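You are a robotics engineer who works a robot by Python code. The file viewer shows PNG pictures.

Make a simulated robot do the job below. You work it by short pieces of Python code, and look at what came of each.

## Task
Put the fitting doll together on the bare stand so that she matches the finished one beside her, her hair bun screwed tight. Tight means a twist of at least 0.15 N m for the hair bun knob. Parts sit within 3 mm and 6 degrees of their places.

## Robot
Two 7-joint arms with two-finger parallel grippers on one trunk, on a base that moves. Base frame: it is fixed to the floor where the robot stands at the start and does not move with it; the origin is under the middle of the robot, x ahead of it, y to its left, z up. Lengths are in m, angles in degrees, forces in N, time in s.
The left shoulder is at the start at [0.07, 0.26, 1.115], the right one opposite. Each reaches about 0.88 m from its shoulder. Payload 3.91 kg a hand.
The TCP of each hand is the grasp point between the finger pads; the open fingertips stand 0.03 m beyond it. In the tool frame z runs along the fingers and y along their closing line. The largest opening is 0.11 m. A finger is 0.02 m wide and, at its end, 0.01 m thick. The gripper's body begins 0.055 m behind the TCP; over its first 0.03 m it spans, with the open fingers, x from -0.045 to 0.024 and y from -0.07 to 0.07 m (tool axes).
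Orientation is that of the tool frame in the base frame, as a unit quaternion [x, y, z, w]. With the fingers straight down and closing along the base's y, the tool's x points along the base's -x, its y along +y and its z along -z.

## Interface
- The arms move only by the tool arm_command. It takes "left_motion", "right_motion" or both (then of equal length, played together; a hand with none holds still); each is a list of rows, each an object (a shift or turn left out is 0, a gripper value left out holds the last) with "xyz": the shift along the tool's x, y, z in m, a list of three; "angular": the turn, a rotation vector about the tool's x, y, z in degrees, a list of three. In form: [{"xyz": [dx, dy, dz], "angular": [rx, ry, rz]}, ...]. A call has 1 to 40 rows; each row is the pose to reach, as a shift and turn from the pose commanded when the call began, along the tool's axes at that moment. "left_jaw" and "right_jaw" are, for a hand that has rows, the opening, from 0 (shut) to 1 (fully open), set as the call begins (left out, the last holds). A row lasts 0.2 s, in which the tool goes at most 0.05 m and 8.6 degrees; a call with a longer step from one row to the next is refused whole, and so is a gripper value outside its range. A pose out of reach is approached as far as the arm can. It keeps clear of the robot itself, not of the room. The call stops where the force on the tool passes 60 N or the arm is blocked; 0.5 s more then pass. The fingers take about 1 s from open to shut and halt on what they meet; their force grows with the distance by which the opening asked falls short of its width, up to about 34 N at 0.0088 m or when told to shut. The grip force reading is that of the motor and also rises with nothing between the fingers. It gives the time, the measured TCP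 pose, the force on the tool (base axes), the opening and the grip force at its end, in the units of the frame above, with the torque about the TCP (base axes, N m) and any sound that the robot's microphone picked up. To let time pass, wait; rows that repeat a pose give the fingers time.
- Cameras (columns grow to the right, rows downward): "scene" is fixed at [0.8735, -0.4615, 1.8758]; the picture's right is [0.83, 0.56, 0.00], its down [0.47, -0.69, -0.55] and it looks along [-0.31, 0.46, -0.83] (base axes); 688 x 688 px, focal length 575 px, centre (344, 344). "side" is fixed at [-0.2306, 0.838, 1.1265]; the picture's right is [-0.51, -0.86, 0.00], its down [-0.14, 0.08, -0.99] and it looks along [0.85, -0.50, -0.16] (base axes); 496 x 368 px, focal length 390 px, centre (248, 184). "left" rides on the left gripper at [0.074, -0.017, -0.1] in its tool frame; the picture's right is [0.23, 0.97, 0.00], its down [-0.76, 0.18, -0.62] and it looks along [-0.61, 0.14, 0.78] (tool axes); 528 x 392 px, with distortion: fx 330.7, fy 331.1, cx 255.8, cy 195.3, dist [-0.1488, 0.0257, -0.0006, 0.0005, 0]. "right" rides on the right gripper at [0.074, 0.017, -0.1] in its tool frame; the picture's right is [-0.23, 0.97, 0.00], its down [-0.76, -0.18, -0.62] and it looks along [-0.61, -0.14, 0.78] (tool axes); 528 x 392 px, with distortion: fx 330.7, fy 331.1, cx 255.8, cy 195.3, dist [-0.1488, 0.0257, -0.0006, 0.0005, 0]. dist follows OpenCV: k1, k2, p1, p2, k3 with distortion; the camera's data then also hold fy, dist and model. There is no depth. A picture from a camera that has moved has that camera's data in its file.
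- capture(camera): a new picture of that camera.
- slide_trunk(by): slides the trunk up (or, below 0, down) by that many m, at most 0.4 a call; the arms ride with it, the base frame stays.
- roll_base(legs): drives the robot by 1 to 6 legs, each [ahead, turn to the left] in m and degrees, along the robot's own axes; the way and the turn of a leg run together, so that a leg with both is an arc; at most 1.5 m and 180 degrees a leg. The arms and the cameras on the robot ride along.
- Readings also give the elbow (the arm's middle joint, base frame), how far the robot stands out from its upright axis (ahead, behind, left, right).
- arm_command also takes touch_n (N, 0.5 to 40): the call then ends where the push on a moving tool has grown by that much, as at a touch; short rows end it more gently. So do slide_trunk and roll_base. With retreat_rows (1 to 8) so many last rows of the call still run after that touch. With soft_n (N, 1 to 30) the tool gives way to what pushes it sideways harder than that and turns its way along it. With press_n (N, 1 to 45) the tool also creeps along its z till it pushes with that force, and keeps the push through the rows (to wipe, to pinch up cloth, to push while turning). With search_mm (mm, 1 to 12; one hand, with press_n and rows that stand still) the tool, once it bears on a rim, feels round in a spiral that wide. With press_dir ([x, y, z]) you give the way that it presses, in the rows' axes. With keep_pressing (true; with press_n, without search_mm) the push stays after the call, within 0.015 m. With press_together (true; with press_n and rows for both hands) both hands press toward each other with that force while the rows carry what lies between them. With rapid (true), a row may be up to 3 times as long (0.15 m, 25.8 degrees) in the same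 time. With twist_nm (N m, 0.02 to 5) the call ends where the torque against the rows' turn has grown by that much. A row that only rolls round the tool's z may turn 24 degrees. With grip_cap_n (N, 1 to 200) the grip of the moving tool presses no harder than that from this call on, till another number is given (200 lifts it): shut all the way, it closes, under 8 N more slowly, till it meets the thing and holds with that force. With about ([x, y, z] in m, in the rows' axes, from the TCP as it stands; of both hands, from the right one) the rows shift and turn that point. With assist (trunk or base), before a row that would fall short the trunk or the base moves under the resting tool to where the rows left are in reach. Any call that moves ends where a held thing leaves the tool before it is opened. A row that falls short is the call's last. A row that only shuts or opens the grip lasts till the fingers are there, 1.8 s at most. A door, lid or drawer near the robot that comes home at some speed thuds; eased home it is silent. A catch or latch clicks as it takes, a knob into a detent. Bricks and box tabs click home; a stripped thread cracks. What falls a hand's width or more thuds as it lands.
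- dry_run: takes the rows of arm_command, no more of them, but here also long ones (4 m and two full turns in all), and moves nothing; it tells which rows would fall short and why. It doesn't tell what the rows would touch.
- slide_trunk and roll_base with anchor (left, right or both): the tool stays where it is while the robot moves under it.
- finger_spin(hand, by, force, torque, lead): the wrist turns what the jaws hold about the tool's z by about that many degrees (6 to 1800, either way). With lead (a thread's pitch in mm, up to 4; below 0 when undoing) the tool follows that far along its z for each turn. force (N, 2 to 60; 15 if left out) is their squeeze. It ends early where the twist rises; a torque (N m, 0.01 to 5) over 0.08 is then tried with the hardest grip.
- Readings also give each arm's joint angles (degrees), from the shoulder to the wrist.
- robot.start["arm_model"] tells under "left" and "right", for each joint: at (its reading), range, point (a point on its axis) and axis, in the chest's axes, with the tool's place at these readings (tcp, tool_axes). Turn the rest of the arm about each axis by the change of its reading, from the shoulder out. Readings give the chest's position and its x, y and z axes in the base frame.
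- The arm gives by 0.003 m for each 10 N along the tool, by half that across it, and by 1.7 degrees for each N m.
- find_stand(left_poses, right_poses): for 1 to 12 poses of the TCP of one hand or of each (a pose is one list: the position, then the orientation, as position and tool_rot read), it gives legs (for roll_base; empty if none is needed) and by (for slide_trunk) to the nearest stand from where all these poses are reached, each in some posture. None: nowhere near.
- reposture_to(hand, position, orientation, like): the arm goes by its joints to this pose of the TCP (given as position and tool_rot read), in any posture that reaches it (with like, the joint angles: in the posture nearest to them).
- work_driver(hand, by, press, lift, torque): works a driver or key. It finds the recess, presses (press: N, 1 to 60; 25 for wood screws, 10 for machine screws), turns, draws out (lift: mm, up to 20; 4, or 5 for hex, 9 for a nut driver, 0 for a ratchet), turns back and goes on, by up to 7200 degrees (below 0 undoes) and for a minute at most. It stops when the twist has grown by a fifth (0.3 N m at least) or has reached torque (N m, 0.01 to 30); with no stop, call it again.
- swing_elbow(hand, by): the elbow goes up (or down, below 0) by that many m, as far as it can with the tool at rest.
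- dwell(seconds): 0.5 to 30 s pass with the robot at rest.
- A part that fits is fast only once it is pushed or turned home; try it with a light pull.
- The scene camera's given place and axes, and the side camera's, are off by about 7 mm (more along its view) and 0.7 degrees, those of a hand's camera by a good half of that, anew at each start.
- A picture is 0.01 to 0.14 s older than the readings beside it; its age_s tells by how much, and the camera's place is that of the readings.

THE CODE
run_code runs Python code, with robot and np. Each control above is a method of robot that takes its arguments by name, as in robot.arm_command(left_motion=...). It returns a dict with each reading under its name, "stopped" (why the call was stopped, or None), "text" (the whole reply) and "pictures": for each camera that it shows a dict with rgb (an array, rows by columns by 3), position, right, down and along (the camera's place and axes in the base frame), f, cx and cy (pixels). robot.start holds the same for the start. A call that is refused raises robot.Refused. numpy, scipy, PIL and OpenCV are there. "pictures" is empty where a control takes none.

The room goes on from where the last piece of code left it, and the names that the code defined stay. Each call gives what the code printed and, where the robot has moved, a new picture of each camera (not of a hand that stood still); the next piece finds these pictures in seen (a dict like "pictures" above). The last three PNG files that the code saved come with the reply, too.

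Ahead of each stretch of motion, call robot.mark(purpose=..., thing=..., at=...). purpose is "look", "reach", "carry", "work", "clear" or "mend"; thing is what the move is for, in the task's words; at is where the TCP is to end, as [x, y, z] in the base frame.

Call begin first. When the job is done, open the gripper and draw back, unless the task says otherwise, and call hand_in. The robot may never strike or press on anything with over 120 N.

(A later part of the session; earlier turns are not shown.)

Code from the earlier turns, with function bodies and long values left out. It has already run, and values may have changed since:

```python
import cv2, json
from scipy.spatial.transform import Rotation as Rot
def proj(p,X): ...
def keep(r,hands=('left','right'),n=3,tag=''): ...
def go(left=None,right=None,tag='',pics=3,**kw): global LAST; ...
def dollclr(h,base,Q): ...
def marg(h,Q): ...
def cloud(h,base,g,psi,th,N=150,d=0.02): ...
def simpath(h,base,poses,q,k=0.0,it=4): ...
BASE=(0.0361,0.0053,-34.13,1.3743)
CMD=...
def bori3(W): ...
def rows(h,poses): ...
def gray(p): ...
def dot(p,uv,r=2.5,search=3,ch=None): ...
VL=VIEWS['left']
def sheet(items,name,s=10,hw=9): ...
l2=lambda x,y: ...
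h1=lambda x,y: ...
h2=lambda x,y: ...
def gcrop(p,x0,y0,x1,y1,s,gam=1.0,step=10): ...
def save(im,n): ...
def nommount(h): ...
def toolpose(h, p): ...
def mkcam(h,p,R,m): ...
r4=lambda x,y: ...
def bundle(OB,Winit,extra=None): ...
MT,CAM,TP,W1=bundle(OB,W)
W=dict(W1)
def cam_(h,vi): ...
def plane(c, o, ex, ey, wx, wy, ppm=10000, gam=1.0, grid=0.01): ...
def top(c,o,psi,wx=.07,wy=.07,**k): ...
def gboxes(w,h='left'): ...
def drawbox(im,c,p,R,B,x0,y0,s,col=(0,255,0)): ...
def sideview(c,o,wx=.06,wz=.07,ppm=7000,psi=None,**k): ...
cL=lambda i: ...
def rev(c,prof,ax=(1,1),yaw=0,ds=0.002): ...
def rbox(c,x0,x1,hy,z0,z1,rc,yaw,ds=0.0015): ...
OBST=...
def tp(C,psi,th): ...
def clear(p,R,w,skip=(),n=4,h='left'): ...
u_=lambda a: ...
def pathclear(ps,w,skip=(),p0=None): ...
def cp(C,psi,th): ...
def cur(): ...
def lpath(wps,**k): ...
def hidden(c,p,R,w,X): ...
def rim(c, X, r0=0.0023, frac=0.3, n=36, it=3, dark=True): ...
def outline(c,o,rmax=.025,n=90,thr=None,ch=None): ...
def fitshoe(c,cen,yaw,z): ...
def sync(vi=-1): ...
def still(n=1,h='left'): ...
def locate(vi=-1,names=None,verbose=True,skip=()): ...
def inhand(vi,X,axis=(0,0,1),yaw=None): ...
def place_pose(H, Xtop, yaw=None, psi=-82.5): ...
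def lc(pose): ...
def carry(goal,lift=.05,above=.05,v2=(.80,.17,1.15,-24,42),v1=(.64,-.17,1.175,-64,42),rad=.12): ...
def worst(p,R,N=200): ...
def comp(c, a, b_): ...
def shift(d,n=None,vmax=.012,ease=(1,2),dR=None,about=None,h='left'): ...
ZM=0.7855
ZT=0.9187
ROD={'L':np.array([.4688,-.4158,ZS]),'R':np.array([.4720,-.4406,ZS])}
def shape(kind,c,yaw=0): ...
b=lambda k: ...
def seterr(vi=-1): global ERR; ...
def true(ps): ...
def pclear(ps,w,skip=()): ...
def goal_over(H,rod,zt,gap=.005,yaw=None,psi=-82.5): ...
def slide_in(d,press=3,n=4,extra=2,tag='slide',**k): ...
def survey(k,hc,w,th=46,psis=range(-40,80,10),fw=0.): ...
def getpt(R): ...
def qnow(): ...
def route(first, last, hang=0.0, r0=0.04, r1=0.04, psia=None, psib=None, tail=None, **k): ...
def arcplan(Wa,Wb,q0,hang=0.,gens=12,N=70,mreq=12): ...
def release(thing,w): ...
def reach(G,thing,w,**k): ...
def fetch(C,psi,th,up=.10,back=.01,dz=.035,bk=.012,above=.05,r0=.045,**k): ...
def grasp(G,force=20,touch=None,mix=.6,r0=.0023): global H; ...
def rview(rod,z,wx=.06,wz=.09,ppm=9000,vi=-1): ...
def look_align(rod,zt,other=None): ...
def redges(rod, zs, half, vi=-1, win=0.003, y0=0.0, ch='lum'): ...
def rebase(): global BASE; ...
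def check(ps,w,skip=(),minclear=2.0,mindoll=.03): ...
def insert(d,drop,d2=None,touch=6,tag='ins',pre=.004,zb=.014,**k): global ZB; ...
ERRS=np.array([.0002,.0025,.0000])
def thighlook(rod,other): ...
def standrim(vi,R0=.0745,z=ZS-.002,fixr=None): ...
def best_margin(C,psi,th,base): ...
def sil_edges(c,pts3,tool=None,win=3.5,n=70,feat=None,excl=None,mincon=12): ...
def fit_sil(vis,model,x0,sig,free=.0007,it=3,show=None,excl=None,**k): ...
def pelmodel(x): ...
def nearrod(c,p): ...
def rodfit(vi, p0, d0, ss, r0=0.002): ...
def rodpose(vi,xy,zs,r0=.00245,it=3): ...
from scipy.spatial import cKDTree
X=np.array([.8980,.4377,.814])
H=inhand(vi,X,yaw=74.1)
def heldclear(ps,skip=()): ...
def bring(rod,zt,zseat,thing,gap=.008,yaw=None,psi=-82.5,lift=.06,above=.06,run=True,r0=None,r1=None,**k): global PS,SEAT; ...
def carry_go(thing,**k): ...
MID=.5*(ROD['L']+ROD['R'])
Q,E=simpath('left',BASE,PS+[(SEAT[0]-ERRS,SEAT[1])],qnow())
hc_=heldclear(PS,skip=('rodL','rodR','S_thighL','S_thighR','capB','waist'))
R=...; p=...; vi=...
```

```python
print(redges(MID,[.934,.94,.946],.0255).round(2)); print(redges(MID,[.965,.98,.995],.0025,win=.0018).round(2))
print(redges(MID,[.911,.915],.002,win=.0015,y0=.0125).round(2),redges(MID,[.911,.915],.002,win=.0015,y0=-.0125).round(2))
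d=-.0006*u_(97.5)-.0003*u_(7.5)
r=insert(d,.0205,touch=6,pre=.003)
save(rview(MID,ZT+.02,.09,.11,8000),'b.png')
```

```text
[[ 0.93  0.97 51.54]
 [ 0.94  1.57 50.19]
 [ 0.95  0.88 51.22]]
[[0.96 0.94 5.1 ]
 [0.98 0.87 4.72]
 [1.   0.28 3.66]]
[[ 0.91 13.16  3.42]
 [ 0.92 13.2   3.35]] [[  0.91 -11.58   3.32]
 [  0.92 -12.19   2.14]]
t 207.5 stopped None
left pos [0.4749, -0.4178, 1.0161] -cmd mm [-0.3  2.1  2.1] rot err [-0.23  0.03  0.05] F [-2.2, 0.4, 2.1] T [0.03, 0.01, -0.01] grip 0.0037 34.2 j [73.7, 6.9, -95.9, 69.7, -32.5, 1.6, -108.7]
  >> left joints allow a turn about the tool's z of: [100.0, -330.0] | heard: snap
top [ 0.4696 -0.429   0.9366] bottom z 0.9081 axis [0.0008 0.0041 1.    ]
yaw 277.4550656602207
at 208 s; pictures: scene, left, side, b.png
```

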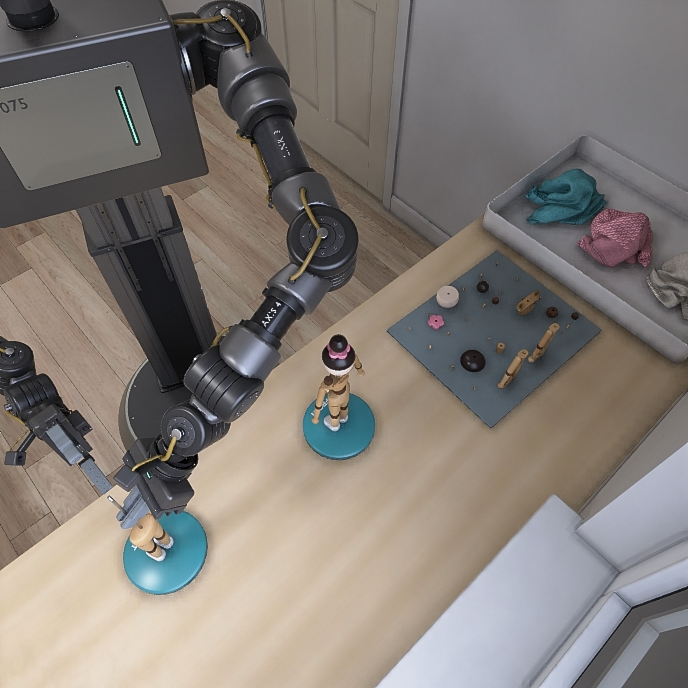

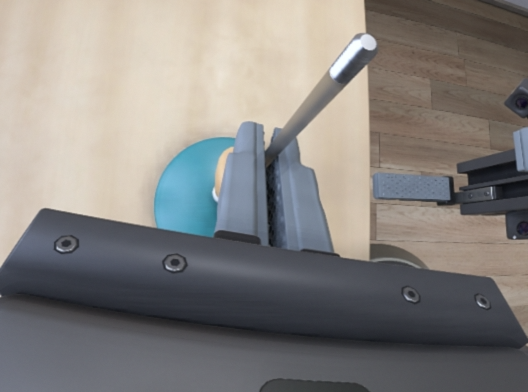

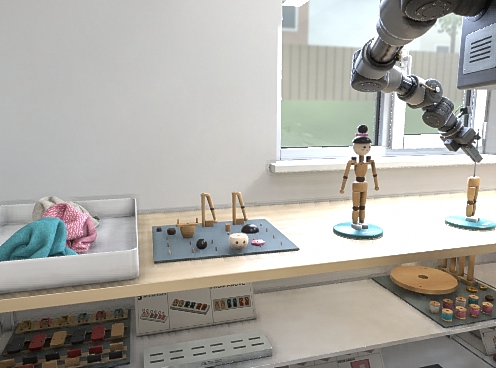

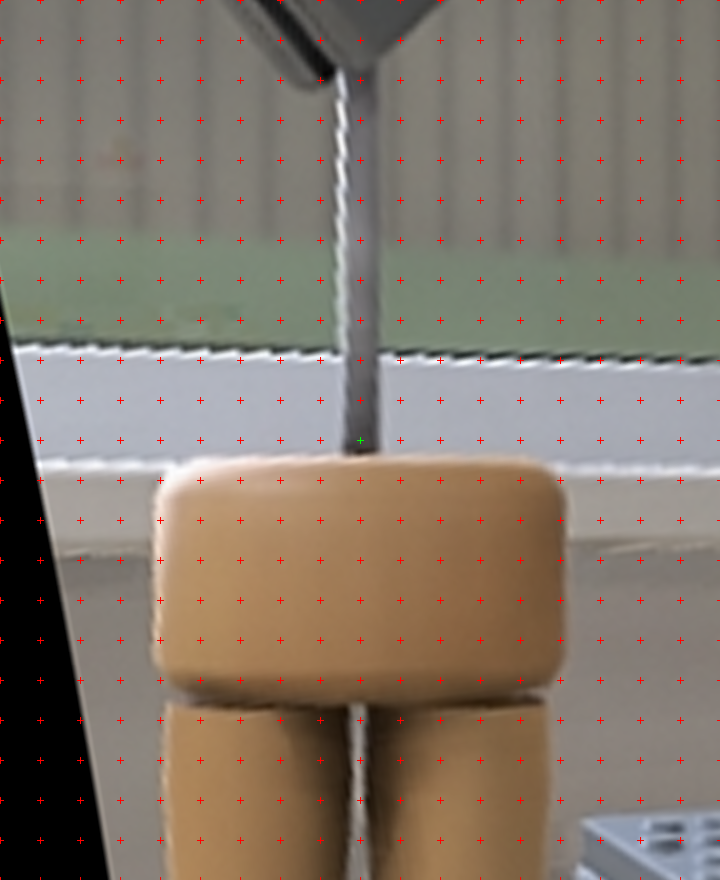

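```python
r=release('pelvis',.036); keep(r,['right'],3,'pelvis on')
p,R=SEAT; OBST['S_pelvis']=H['pts']@R.T+p; print(OBST['S_pelvis'].min(0),OBST['S_pelvis'].max(0))
print(redges(MID,[.915,.92,.926],.0255).round(2)); print(redges(MID,[.945,.96,.975],.0025,win=.0018).round(2))
survey('waist',.004,.035,46,range(-20,60,5),fw=.003)
save(rview(MID,1.0,.12,.24,4500),'b.png')
```

```text
t 208.3 stopped None
left pos [0.4756, -0.4179, 1.0146] -cmd mm [0.4 2.  0.6] rot err [-0.23  0.03  0.05] F [-0.8, -0.2, -0.9] T [-0.02, 0.0, -0.01] grip 0.0359 0.1 j [73.7, 7.0, -95.9, 69.8, -32.5, 1.5, -108.8]
  >> left joints allow a turn about the tool's z of: [100.0, -330.0]
[ 0.4523 -0.4531  0.907 ] [ 0.4885 -0.4033  1.091 ]
[[ 0.92 -0.04 51.6 ]
 [ 0.92 -0.02 51.44]
 [ 0.93  0.01 51.72]]
[[ 0.94  0.39  4.16]
 [ 0.96  0.    5.3 ]
 [ 0.98 -0.09  5.12]]
-20 [(-4.6, 'chest', 6), (19.0, 'capB', 2)] margin None
-15 [(-1.9, 'chest', 6), (20.6, 'capB', 2)] margin None
-10 [(1.5, 'chest', 6), (22.5, 'capB', 2)] margin None
-5 [(2.9, 'chest', 0), (24.6, 'capB', 2)] margin None
0 [(-2.7, 'chest', 0), (26.5, 'p4', 3)] margin 18.0
5 [(-3.5, 'chest', 0), (24.8, 'p4', 3)] margin 25.0
10 [(-1.6, 'chest', 0), (22.9, 'p4', 3)] margin 29.0
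15 [(0.8, 'chest', 0), (21.1, 'p4', 3)] margin 32.0
20 [(1.1, 'chest', 3), (19.8, 'p4', 3)] margin 33.0
25 [(-2.3, 'chest', 3), (19.1, 'p4', 3)] margin 33.0
30 [(-6.4, 'chest', 1), (19.0, 'p4', 3)] margin 33.0
35 [(-10.3, 'chest', 1), (19.6, 'p4', 3)] margin 31.0
40 [(-10.5, 'chest', 1), (20.7, 'p4', 3)] margin 29.0
45 [(-10.4, 'chest', 1), (21.0, 'p4', 2)] margin 25.0
50 [(-8.1, 'chest', 1), (21.2, 'p4', 2)] margin 17.0
55 [(-4.2, 'chest', 3), (20.0, 'arm2', 0)] margin None
at 208 s; pictures: scene, left, side, b.png
```

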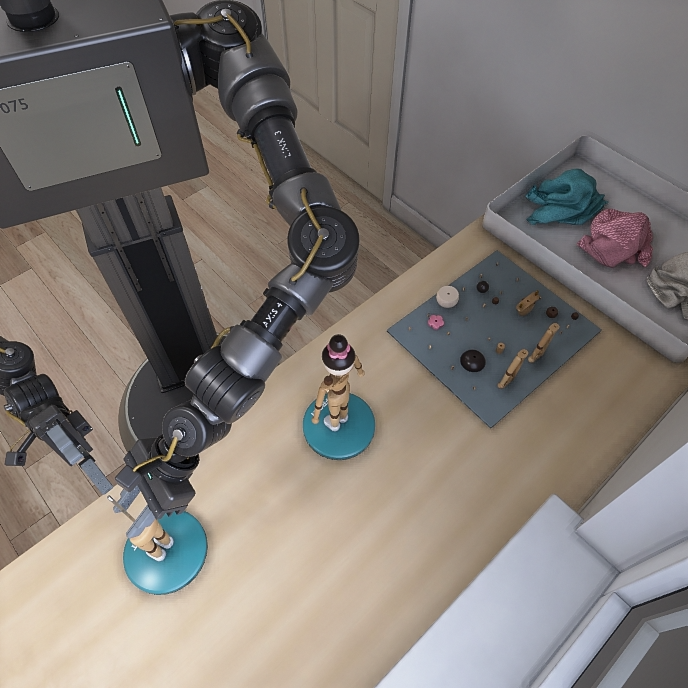

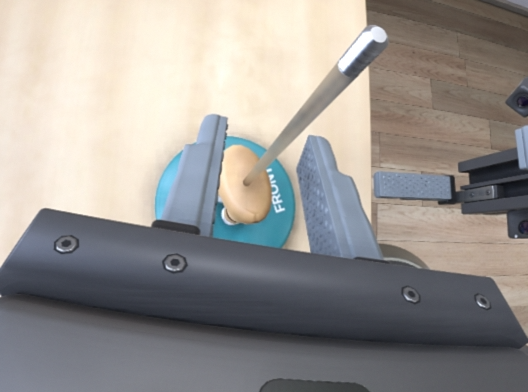

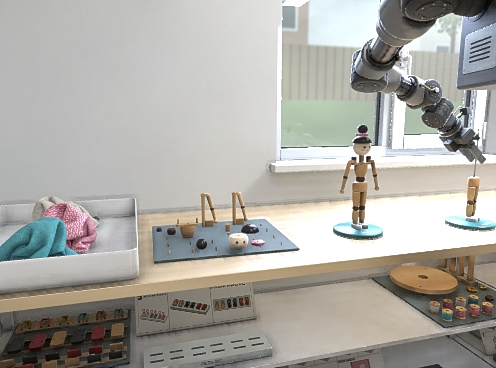

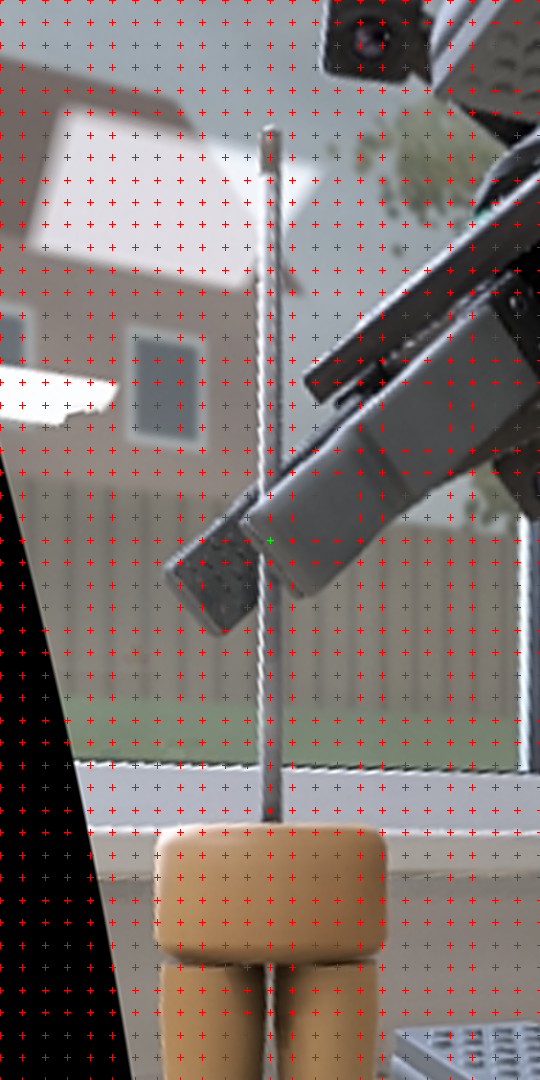

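```python
res=[]
for psi in list(range(-12,24,3))+list(range(54,80,3)):
    for th in (38,40,42,44,46):
        for hc,fw in ((.004,.002),(.006,.001)):
            C=b('waist')+[0,0,hc]+u_(psi)*fw; cl=clear(*tp(C,psi,th),.033,skip=('waist',),n=1)[0]
            sp=clear(*tp(np.r_[MID[:2],.9366+hc]+u_(-82.5)*fw,-82.5,th),.033,skip=(),n=50)
            res.append((cl[0],psi,th,hc,cl[1:]))
res.sort(reverse=True)
for x in res[:40]:
    C=b('waist')+[0,0,x[3]]; Q=cloud('left',BASE,tp(C,x[1],x[2])[0],x[1],x[2],30,d=0); print(x,marg('left',Q).max().round() if len(Q) else None)
sp=np.c_[np.full(160,MID[0]),np.full(160,MID[1]),np.linspace(.99,1.0925,160)]
OBST['tmp']=sp
for th in (36,38,40,42,44,46):
    print(th,[x for x in clear(*tp(np.r_[MID[:2],.9366+.005]+u_(-82.5)*.002,-82.5,th),.033,n=50) if x[1]=='tmp'])
OBST.pop('tmp')
save(top(cam_('left',59),W['waist'],46,.05,.05,ppm=12000),'a.png')
```

```text
(10.7, 12, 38, 0.006, ('chest', 3)) 27.0
(10.0, 9, 38, 0.006, ('chest', 0)) 25.0
(8.7, 12, 40, 0.006, ('chest', 0)) 29.0
(8.7, 12, 38, 0.004, ('chest', 0)) 26.0
(8.6, 9, 38, 0.004, ('chest', 0)) 24.0
(8.5, 15, 38, 0.006, ('chest', 3)) 29.0
(8.3, 6, 38, 0.006, ('chest', 0)) 23.0
(8.2, 15, 38, 0.004, ('chest', 3)) 27.0
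(8.2, 12, 40, 0.004, ('chest', 0)) 28.0
(7.6, 6, 38, 0.004, ('chest', 0)) 22.0
(7.5, -6, 38, 0.006, ('chest', 6)) None
(7.0, 9, 40, 0.006, ('chest', 0)) 28.0
(6.9, 15, 40, 0.006, ('chest', 3)) 30.0
(6.9, 3, 38, 0.006, ('chest', 0)) 20.0
(6.6, 15, 40, 0.004, ('chest', 3)) 30.0
(6.5, 9, 40, 0.004, ('chest', 0)) 27.0
(6.4, 18, 38, 0.006, ('chest', 3)) 29.0
(6.4, 0, 38, 0.006, ('chest', 0)) 14.0
(6.4, -3, 38, 0.006, ('chest', 0)) None
(6.1, 18, 38, 0.004, ('chest', 3)) 28.0
(5.9, -9, 38, 0.006, ('chest', 6)) None
(5.8, -6, 38, 0.004, ('chest', 0)) None
(5.7, 3, 38, 0.004, ('chest', 0)) 18.0
(5.7, -6, 40, 0.006, ('chest', 6)) None
(5.6, 12, 42, 0.006, ('chest', 0)) 31.0
(5.5, -9, 38, 0.004, ('chest', 6)) None
(5.4, 75, 40, 0.006, ('chest', 3)) None
(5.4, 75, 38, 0.006, ('chest', 3)) None
(5.4, 75, 38, 0.004, ('chest', 3)) None
(5.4, 15, 42, 0.006, ('chest', 3)) 32.0
(5.3, 75, 40, 0.004, ('chest', 0)) None
(5.2, 6, 40, 0.006, ('chest', 0)) 26.0
(5.1, 15, 42, 0.004, ('chest', 3)) 31.0
(5.0, 12, 42, 0.004, ('chest', 0)) 30.0
(5.0, -6, 40, 0.004, ('chest', 0)) None
(4.8, -12, 38, 0.006, ('chest', 6)) None
(4.7, 18, 40, 0.006, ('chest', 3)) 31.0
(4.6, 21, 38, 0.006, ('chest', 3)) 28.0
(4.6, 6, 40, 0.004, ('chest', 0)) 24.0
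(4.6, -6, 42, 0.006, ('chest', 6)) None
36 [(2.6, 'tmp', 8)]
38 [(4.6, 'tmp', 8)]
40 [(7.5, 'tmp', 8)]
42 [(10.8, 'tmp', 8)]
44 [(14.3, 'tmp', 8)]
46 [(17.9, 'tmp', 8)]
at 208 s; pictures: a.png
```

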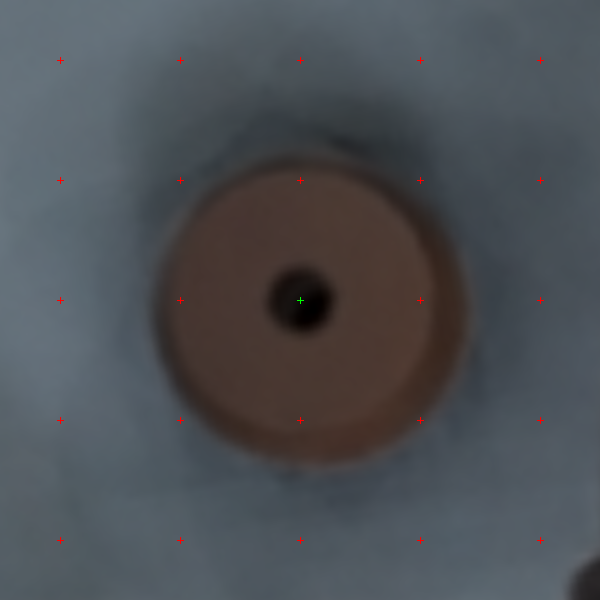

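```python
ERR=ERRS.copy()
G=dict(k='waist',C=b('waist')+[0,0,.004]+u_(12.5)*.002,psi=12.5,th=41,w=.0326)
print(clear(*tp(G['C'],12.5,41),G['w']))
ok=reach(G,'waist bead',.036,up=.10,back=.045,dz=.035,bk=.003,above=.05)
if ok:
    c=cam_('left',len(VL)-1); save(top(c,W['waist'],12.5,.1,.1,ppm=7000),'a.png')
```

```text
[(3.8, 'waist', 2), (6.9, 'chest', 0), (24.0, 'p4', 3), (30.0, 'capB', 2)]
arc [  0.64  -0.18   1.13 -78.03  45.48   0.71   0.01   1.12 -52.37  44.64] cost 1.08 pen 0.0
30 rows; margin 25.0 err 0.0 doll: arm 0.09 hand 51.3 end [  44.   67. -107.   46.   -0.   -7.  -44.] [((15.2, 5), 'S_pelvis'), ((24.1, 3), 'chest'), ((24.9, 2), 'waist'), ((40.0, 5), 'arm2')] every row is in reach
t 214.7 stopped None
left pos [0.8421, 0.463, 0.8539] -cmd mm [ 1.3  2.8 -0. ] rot err [ 0.02  0.01 -0.11] F [0.2, 0.5, -0.5] T [0.02, -0.01, 0.0] grip 0.0359 0.0 j [43.6, 67.1, -107.4, 46.2, -0.2, -6.8, -44.0]
  >> left joints allow a turn about the tool's z of: [150.0, -360.0]
view 64 shift [ 0.2 -1.1  0.1] [-0.01 -0.   -0.  ] true-cmd [1.2 2.6 0.2] [ 0.05  0.09 -0.22] {'waist': [0.0, 0.0]}
at 215 s; pictures: scene, left, side, a.png
```

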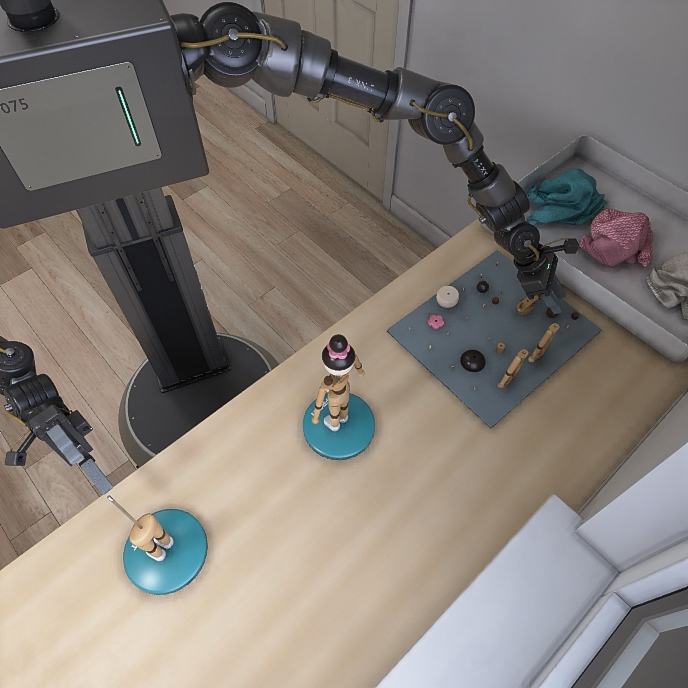

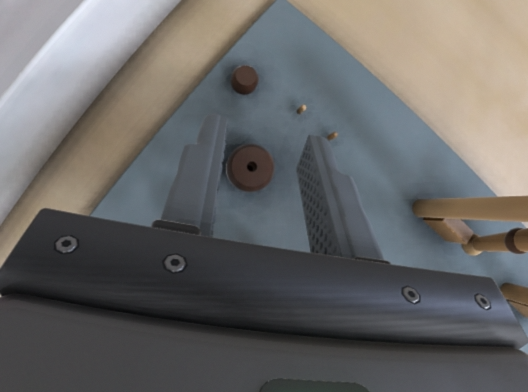

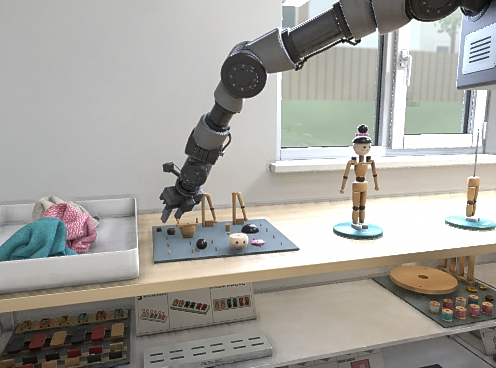

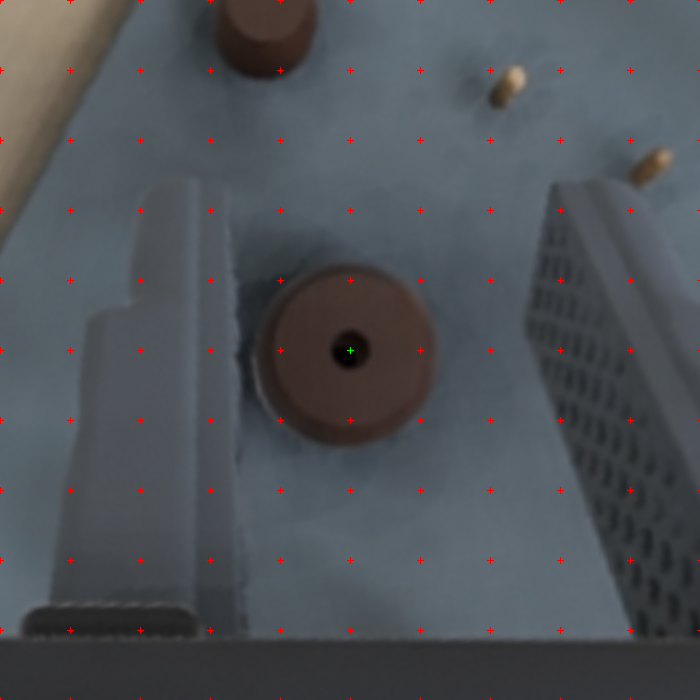

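```python
ok=grasp(G,force=20,touch=5,r0=.0028); print(ok,H)
```

```text
5 [((3.7, 2), 'waist'), ((7.1, 0), 'chest'), ((24.3, 3), 'p4'), ((29.8, 2), 'capB')]
t 216.8 stopped None
left pos [0.8435, 0.462, 0.8191] -cmd mm [0.2 1.1 0.4] rot err [-0.02  0.01 -0.  ] F [-0.3, 0.1, 0.2] T [-0.02, 0.01, 0.0] grip 0.0329 0.0 j [37.2, 58.6, -105.9, 30.9, 2.5, -0.4, -40.8]
  >> left joints allow a turn about the tool's z of: [160.0, -360.0]
view 65 shift [-0.4  0.6 -0.1] [0. 0. 0.] true-cmd [ 0.   2.9 -0.5] [-0.03  0.09 -0.1 ] {'waist': [-0.0, 0.0]}
t 217.6 stopped None
left pos [0.8439, 0.4638, 0.8194] -cmd mm [0.6 2.9 0.7] rot err [-0.02  0.01 -0.  ] F [-0.2, -0.3, 1.8] T [-0.02, 0.0, 0.0] grip 0.0256 18.9 j [37.3, 58.7, -105.9, 30.9, 2.4, -0.4, -40.9]
  >> left joints allow a turn about the tool's z of: [160.0, -360.0]
view 66 shift [0. 0. 0.] [0. 0. 0.] true-cmd [0.6 3.  0.7] [ 0.07  0.05 -0.17] {}
bore moved [0.58 0.25 0.  ] r 2.79 0.04
True {'top': array([-0.0033,  0.0004,  0.0205]), 'axis': array([ 0.6556, -0.0014, -0.7551]), 'fwd': None, 'len': np.float64(0.016293651594036285), 'k': 'waist', 'w': 0.0256}
at 218 s; pictures: scene, left, side, c.png
```

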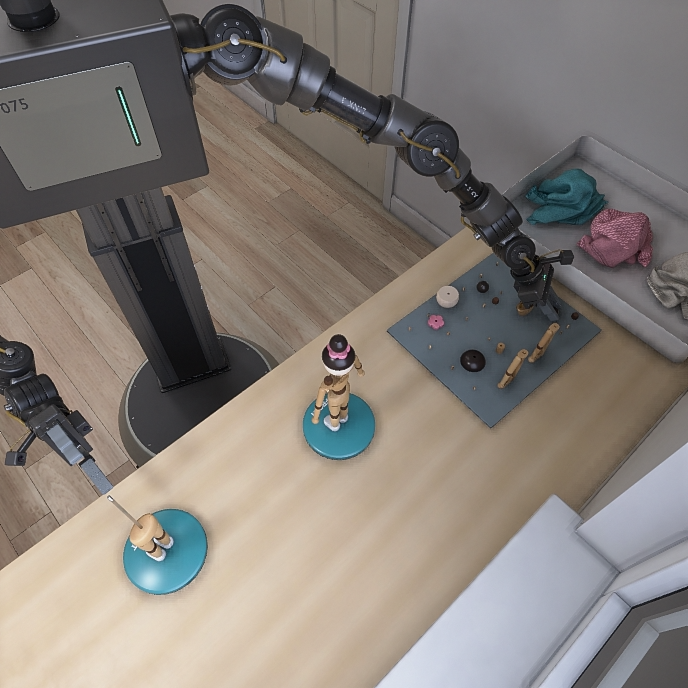

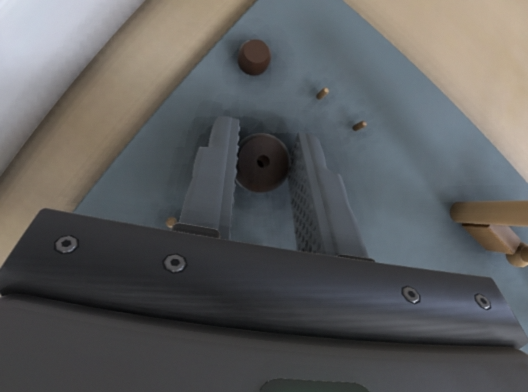

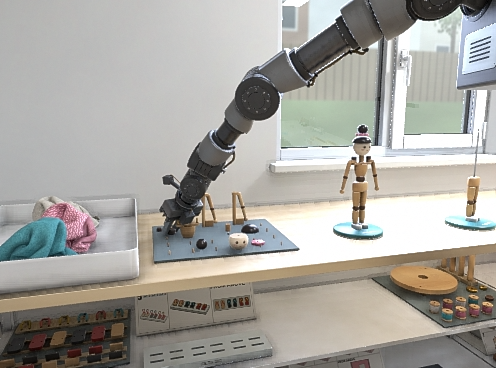

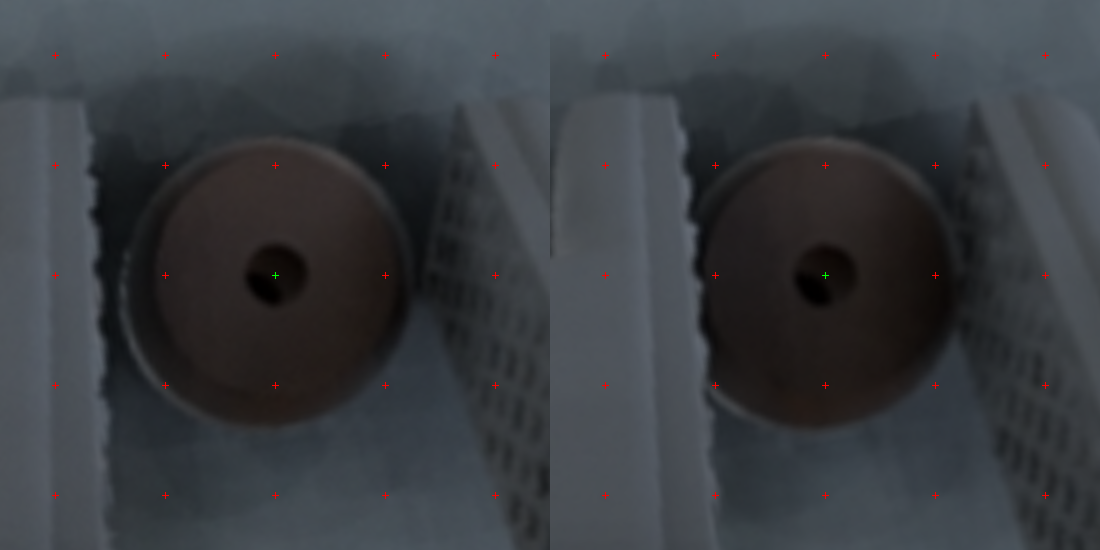

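```python
print(VL[63]['tag']); xy,w_,D,sl,o=rodpose(63,MID[:2],np.arange(1.04,1.075,.004)); print(xy,(xy-MID[:2])*1000,w_,D,sl)
SP=np.r_[MID[:2],1.0922]; ZP=1.0922
ok=bring(SP,ZP,.9366,'waist bead',gap=.008,psi=-82.5,lift=.09,r0=.04,above=.05,r1=.025,run=False)
ps=PS+[(SEAT[0]-ERRS+[0,0,z],SEAT[1]) for z in np.arange(.16,-.001,-.02)]
Q,E=simpath('left',BASE,ps,qnow()); print(np.degrees(Q[-10:]).round(),dollclr('left',BASE,Q).round(3),marg('left',Q).round())
```

```text
open
[ 0.4706 -0.4284] [ 0.1712 -0.2241] 4.784708023261964 0.0424561394031155 -0.10353131287334945
seat [(4.3, 'S_pelvis', 5), (28.5, 'rodR', 5), (29.3, 'rodL', 5), (34.0, 'S_thighR', 5)]
arc [  0.72   0.02   1.12 -34.66  37.45   0.62  -0.19   1.13 -55.65  39.44] cost 1.09 pen 0.0
30 rows; margin 16.0 err 0.0 doll: arm 0.111 hand 60.8 end [ 87.   4. -90.  86. -52. -24. -66.] [((10.7, 3), 'chest'), ((17.7, 5), 'S_pelvis'), ((33.7, 2), 'p4'), ((34.9, 2), 'capB')] every row is in reach
NOT RUN
[[  87.    4.  -90.   86.  -52.  -24.  -66.]
 [  86.    4.  -90.   86.  -52.  -24.  -66.]
 [  84.    4.  -92.   85.  -50.  -25.  -68.]
 [  82.    4.  -93.   84.  -47.  -26.  -70.]
 [  80.    4.  -94.   83.  -45.  -26.  -72.]
 [  79.    4.  -96.   82.  -42.  -27.  -74.]
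 [  77.    4.  -97.   80.  -40.  -27.  -76.]
 [  75.    3.  -98.   78.  -37.  -27.  -79.]
 [  73.    3.  -99.   76.  -34.  -27.  -81.]
 [  71.    2. -101.   74.  -31.  -26.  -83.]] [0.338 0.359 0.378 0.366 0.344 0.322 0.302 0.277 0.254 0.231 0.205 0.182 0.162 0.146 0.131 0.121 0.114 0.111 0.115 0.127 0.144 0.167 0.193 0.214 0.208 0.205
 0.2   0.186 0.176 0.173 0.171 0.158 0.145 0.133 0.121 0.11  0.099 0.09  0.08 ] [35. 40. 40. 40. 41. 43. 44. 46. 40. 36. 32. 29. 27. 26. 22. 19. 17. 16. 16. 16. 16. 18. 19. 21. 22. 25. 27. 27. 27. 27. 27. 27. 27. 27. 27. 27. 26. 26. 25.]
at 218 s; pictures: scene, side
```

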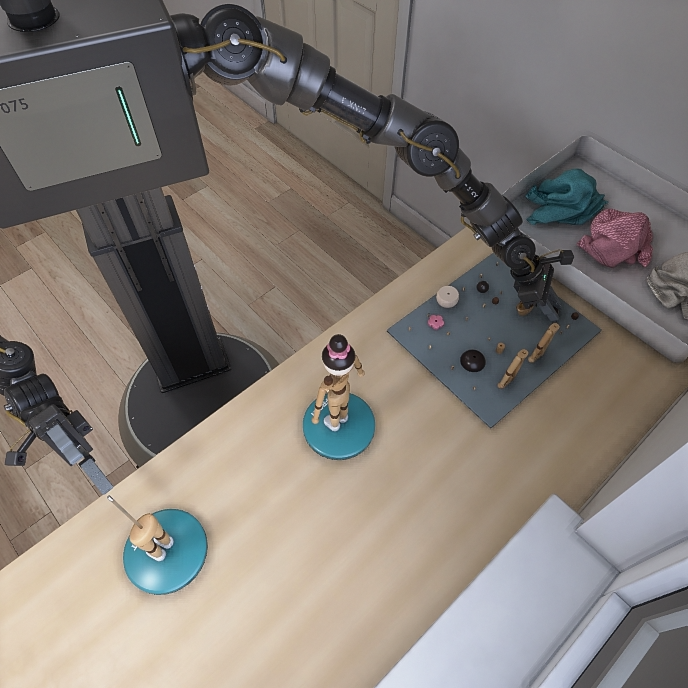

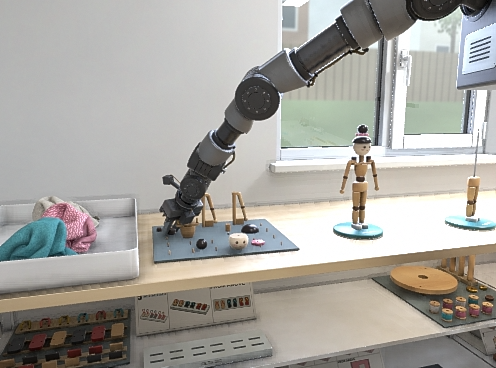

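```python
carry_go('waist bead')
def spine_align(half,zs,zr=np.arange(1.0,1.06,.005),wx=.07):
    vi=len(VL)-1; p,R=toolpose('left',VL[-1]); Xb=p+R@(H['top']-H['axis']*H['len']); print('bottom-tip by readings',((Xb-SP)*1000).round(1),'axis',R@H['axis'])
    a=redges(SP,zs,half); b_=redges(SP,[1.06,1.07,1.078],.0025,win=.0018); print(a.round(3),b_.round(3))
    save(rview(SP,ZP+.012,wx,.07,10000),'b.png')
    try:
        xy,w_,D,sl,o=rodpose(vi,SP[:2],zr); c=cam_('left',vi); v=np.r_[xy-c['position'][:2],0]; n=np.cross([0,0,1],v); n/=np.linalg.norm(n)
        print('spine seen at',((xy-SP[:2])*1000).round(2),'n',n.round(2),'bottom-spine along n',round((Xb[:2]-xy)@n[:2]*1000,2),'w',round(w_,2),o[:,1:].round(1).tolist())
    except Exception as e: print(e)
    try: print('stand',standrim(vi,fixr=.0748))
    except Exception as e: print(e)
    c=cam_('left',vi); im=cv2.resize(VL[vi]['rgb'][80:260,170:350],None,fx=5,fy=5,interpolation=cv2.INTER_CUBIC)
    for z in np.r_[np.arange(.94,ZP,.02),ZP]:
        uv=proj(c,[SP[0],SP[1],z])[0]; cv2.drawMarker(im,tuple(((uv-[170,80]+.5)*5).astype(int)),(0,255,0),cv2.MARKER_CROSS,9,1)
    uv=proj(c,p+R@H['top'])[0]; cv2.drawMarker(im,tuple(((uv-[170,80]+.5)*5).astype(int)),(255,0,0),cv2.MARKER_CROSS,9,1)
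    save(im,'a.png')
spine_align(.0125,[1.1035,1.106])
```

```text
t 224.1 stopped None
left pos [0.4695, -0.4173, 1.1344] -cmd mm [0.4 2.5 0.3] rot err [ 0.16  0.01 -0.2 ] F [-0.8, 0.1, 0.8] T [0.03, 0.02, 0.01] grip 0.0256 19.2 j [86.8, 4.4, -90.5, 86.5, -52.4, -23.7, -65.5]
  >> left joints allow a turn about the tool's z of: [140.0, -270.0]
bottom-tip by readings [ 0.3 -0.1  7.9] axis [ 0.0008 -0.0014  1.    ]
[[ 1.104 -0.098 26.988]
 [ 1.106 -0.106 24.926]] [[ 1.06  -0.495  3.89 ]
 [ 1.07   0.774  3.578]
 [ 1.078  0.716  3.393]]
spine seen at [ 0.57 -0.41] n [ 0.82 -0.57  0.  ] bottom-spine along n -0.38 w 6.62 [[0.1, 6.9], [0.1, 6.6], [-0.0, 7.5], [0.0, 7.5], [0.3, 7.0], [0.5, 6.9], [-0.0, 6.8], [0.6, 6.1], [-0.5, 4.5], [0.2, 6.3], [0.1, 3.9], [-1.1, 5.3], [0.6, 6.1]]
stand (array([-0.01,  0.2 ]), np.float64(74.83), 23, np.float64(0.1))
at 224 s; pictures: scene, left, side, b.png, a.png
```

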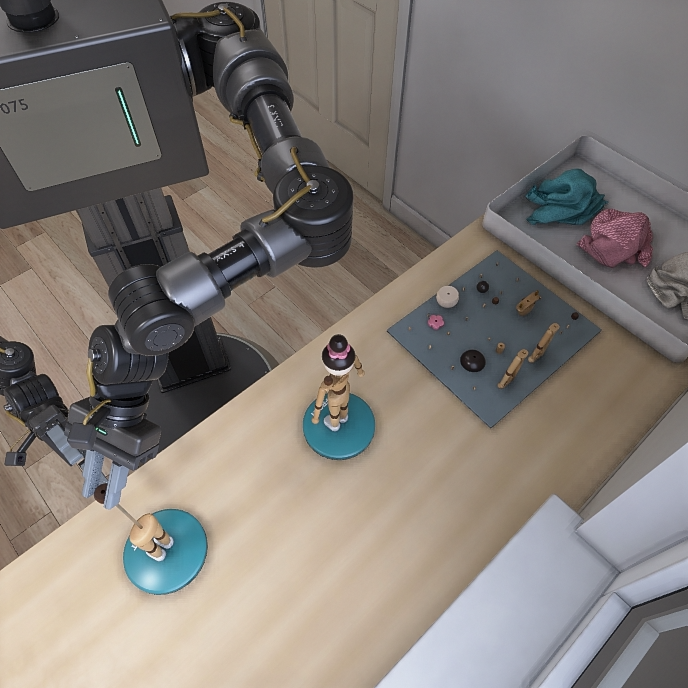

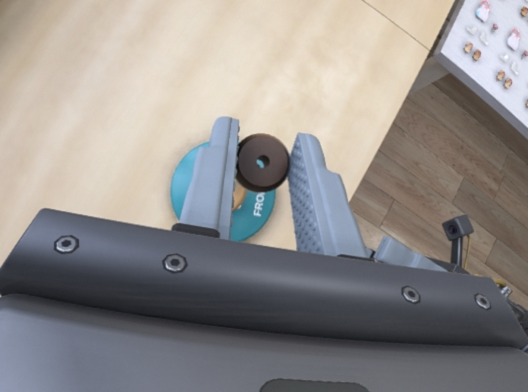

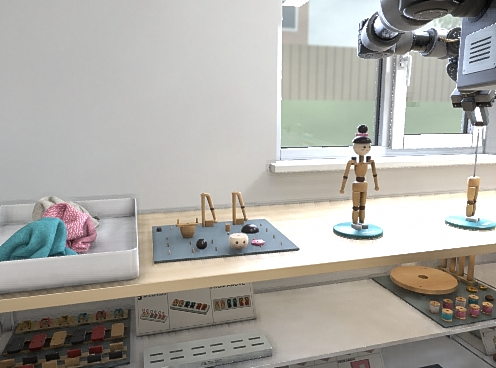

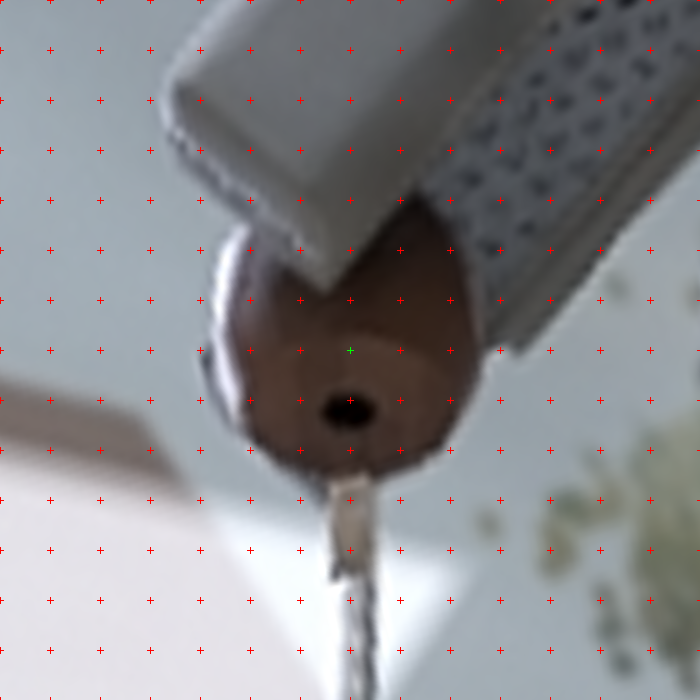

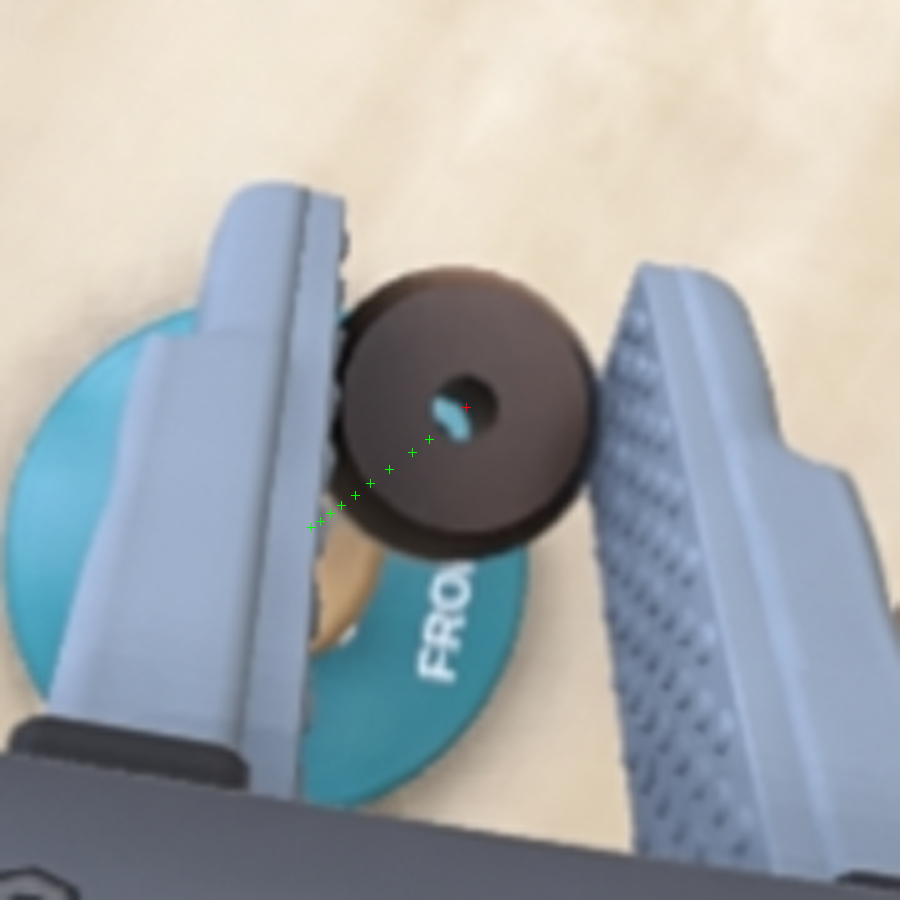

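```python
d=.0003*u_(97.5)-.0001*u_(7.5)
r=insert(d,.1640,d2=np.array([-.0002,.0001,0]),touch=6,pre=.003)
save(rview(SP,.95,.09,.09,8000),'b.png')
```

```text
t 231.7 stopped None
left pos [0.47, -0.4177, 0.9715] -cmd mm [1.1 2.  1.4] rot err [ 0.05  0.11 -0.15] F [-0.5, -0.2, 1.0] T [-0.01, -0.01, 0.0] grip 0.0255 19.2 j [71.8, 2.6, -101.5, 74.6, -31.2, -25.9, -81.9]
  >> left joints allow a turn about the tool's z of: [120.0, -210.0]
top [ 0.4709 -0.4283  0.9536] bottom z 0.9373 axis [ 0.0014 -0.0006  1.    ]
at 232 s; pictures: scene, left, side, b.png
```

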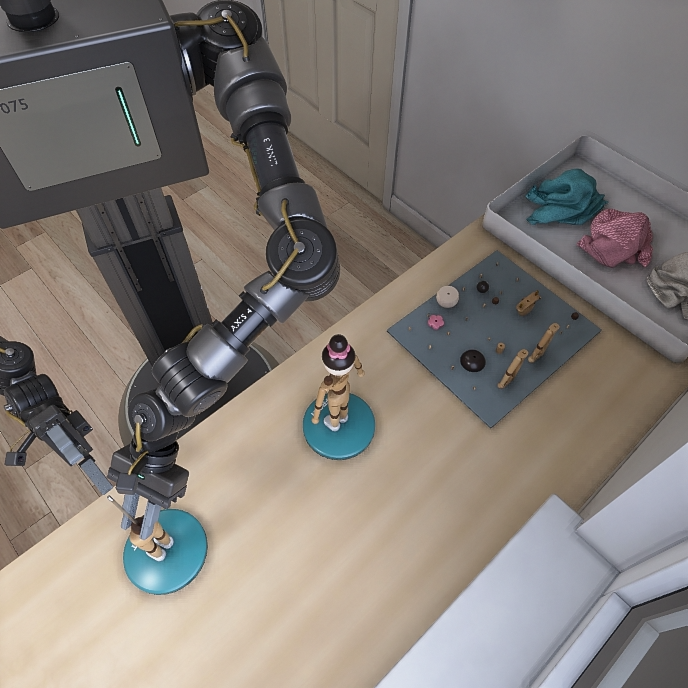

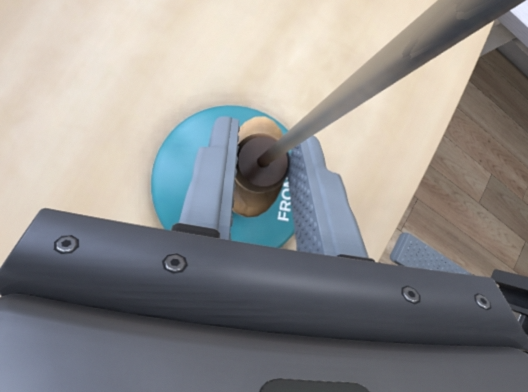

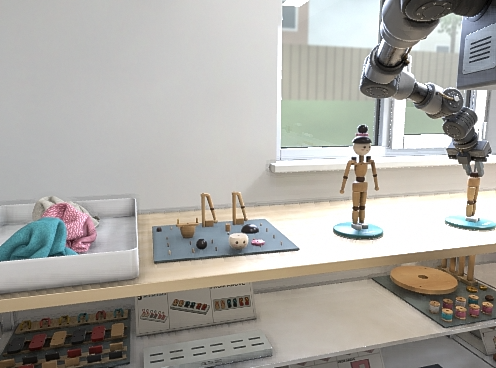

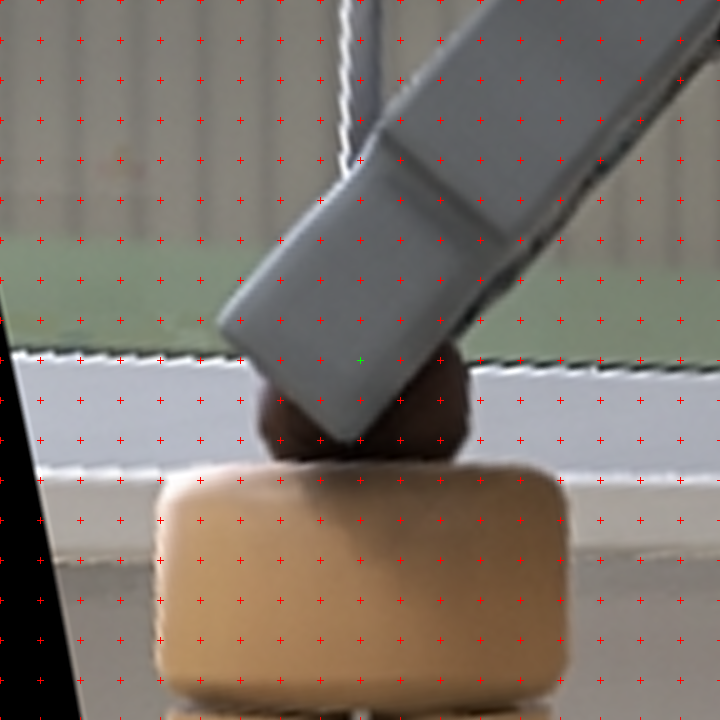

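```python
r=release('waist bead',.042); keep(r,['right'],3,'waist on')
OBST['S_waist']=rev(np.r_[MID[:2],.9366],[(0,.011),(.008,.013),(.016,.011)])
for th in (25,30,35,40,46):
  for hc in (.012,.018):
    C=b('chest')+[0,0,hc]; Q=cloud('left',BASE,tp(C,73.6,th)[0],73.6,th,40,d=0)
    print(th,hc,clear(*tp(C,73.6,th),.042,n=3),marg('left',Q).max().round() if len(Q) else None)
save(rview(SP,.95,.09,.09,8000),'b.png')
# best old pictures of the chest
sc=[]
for i,v in enumerate(VL):
    c=cL(i); X=W['chest']; uv=proj(c,X)[0]; d=np.linalg.norm(X-c['position']); 
    if (X-c['position'])@c['along']>.05 and 20<uv[0]<508 and 15<uv[1]<300 and not hidden(c,*TP.get(('left',i),toolpose('left',v)),v['grip'],X): sc.append((round(d,3),i))
print(sorted(sc)[:10])
save(np.hstack([top(cL(i),W['chest'],73.6,.06,.09,ppm=6000) for d,i in sorted(sc)[:4]]),'a.png')
```

```text
t 232.3 stopped None
left pos [0.4701, -0.4177, 0.9711] -cmd mm [1.2 2.  1. ] rot err [ 0.05  0.11 -0.15] F [0.7, -0.3, 0.2] T [-0.01, 0.0, 0.0] grip 0.0413 0.1 j [71.8, 2.6, -101.5, 74.6, -31.2, -25.8, -82.0]
  >> left joints allow a turn about the tool's z of: [120.0, -210.0]
25 0.012 [(7.4, 'chest', 2), (34.6, 'capA', 2), (36.3, 'arm2', 0)] 36.0
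25 0.018 [(7.4, 'chest', 2), (36.3, 'arm2', 0), (36.3, 'capA', 2)] 38.0
30 0.012 [(7.4, 'chest', 2), (34.1, 'capA', 2), (36.3, 'arm2', 0)] 38.0
30 0.018 [(7.4, 'chest', 2), (36.1, 'capA', 2), (36.3, 'arm2', 0)] 41.0
35 0.012 [(7.4, 'chest', 5), (33.4, 'capA', 2), (36.3, 'arm2', 0)] 40.0
35 0.018 [(7.4, 'chest', 5), (35.7, 'capA', 2), (36.3, 'arm2', 0)] 42.0
40 0.012 [(7.4, 'chest', 2), (32.7, 'capA', 2), (36.3, 'arm2', 0)] 40.0
40 0.018 [(7.4, 'chest', 2), (35.2, 'capA', 2), (36.3, 'arm2', 0)] 42.0
46 0.012 [(7.4, 'chest', 2), (30.7, 'capA', 3), (36.3, 'arm2', 0)] 38.0
46 0.018 [(7.4, 'chest', 2), (34.4, 'capA', 2), (36.3, 'arm2', 0)] 41.0
[(np.float64(0.13), 42), (np.float64(0.131), 41), (np.float64(0.138), 15), (np.float64(0.139), 16), (np.float64(0.174), 40), (np.float64(0.176), 14), (np.float64(0.184), 47), (np.float64(0.184), 48), (np.float64(0.215), 46), (np.float64(0.225), 30)]
at 232 s; pictures: scene, left, side, b.png, a.png
```

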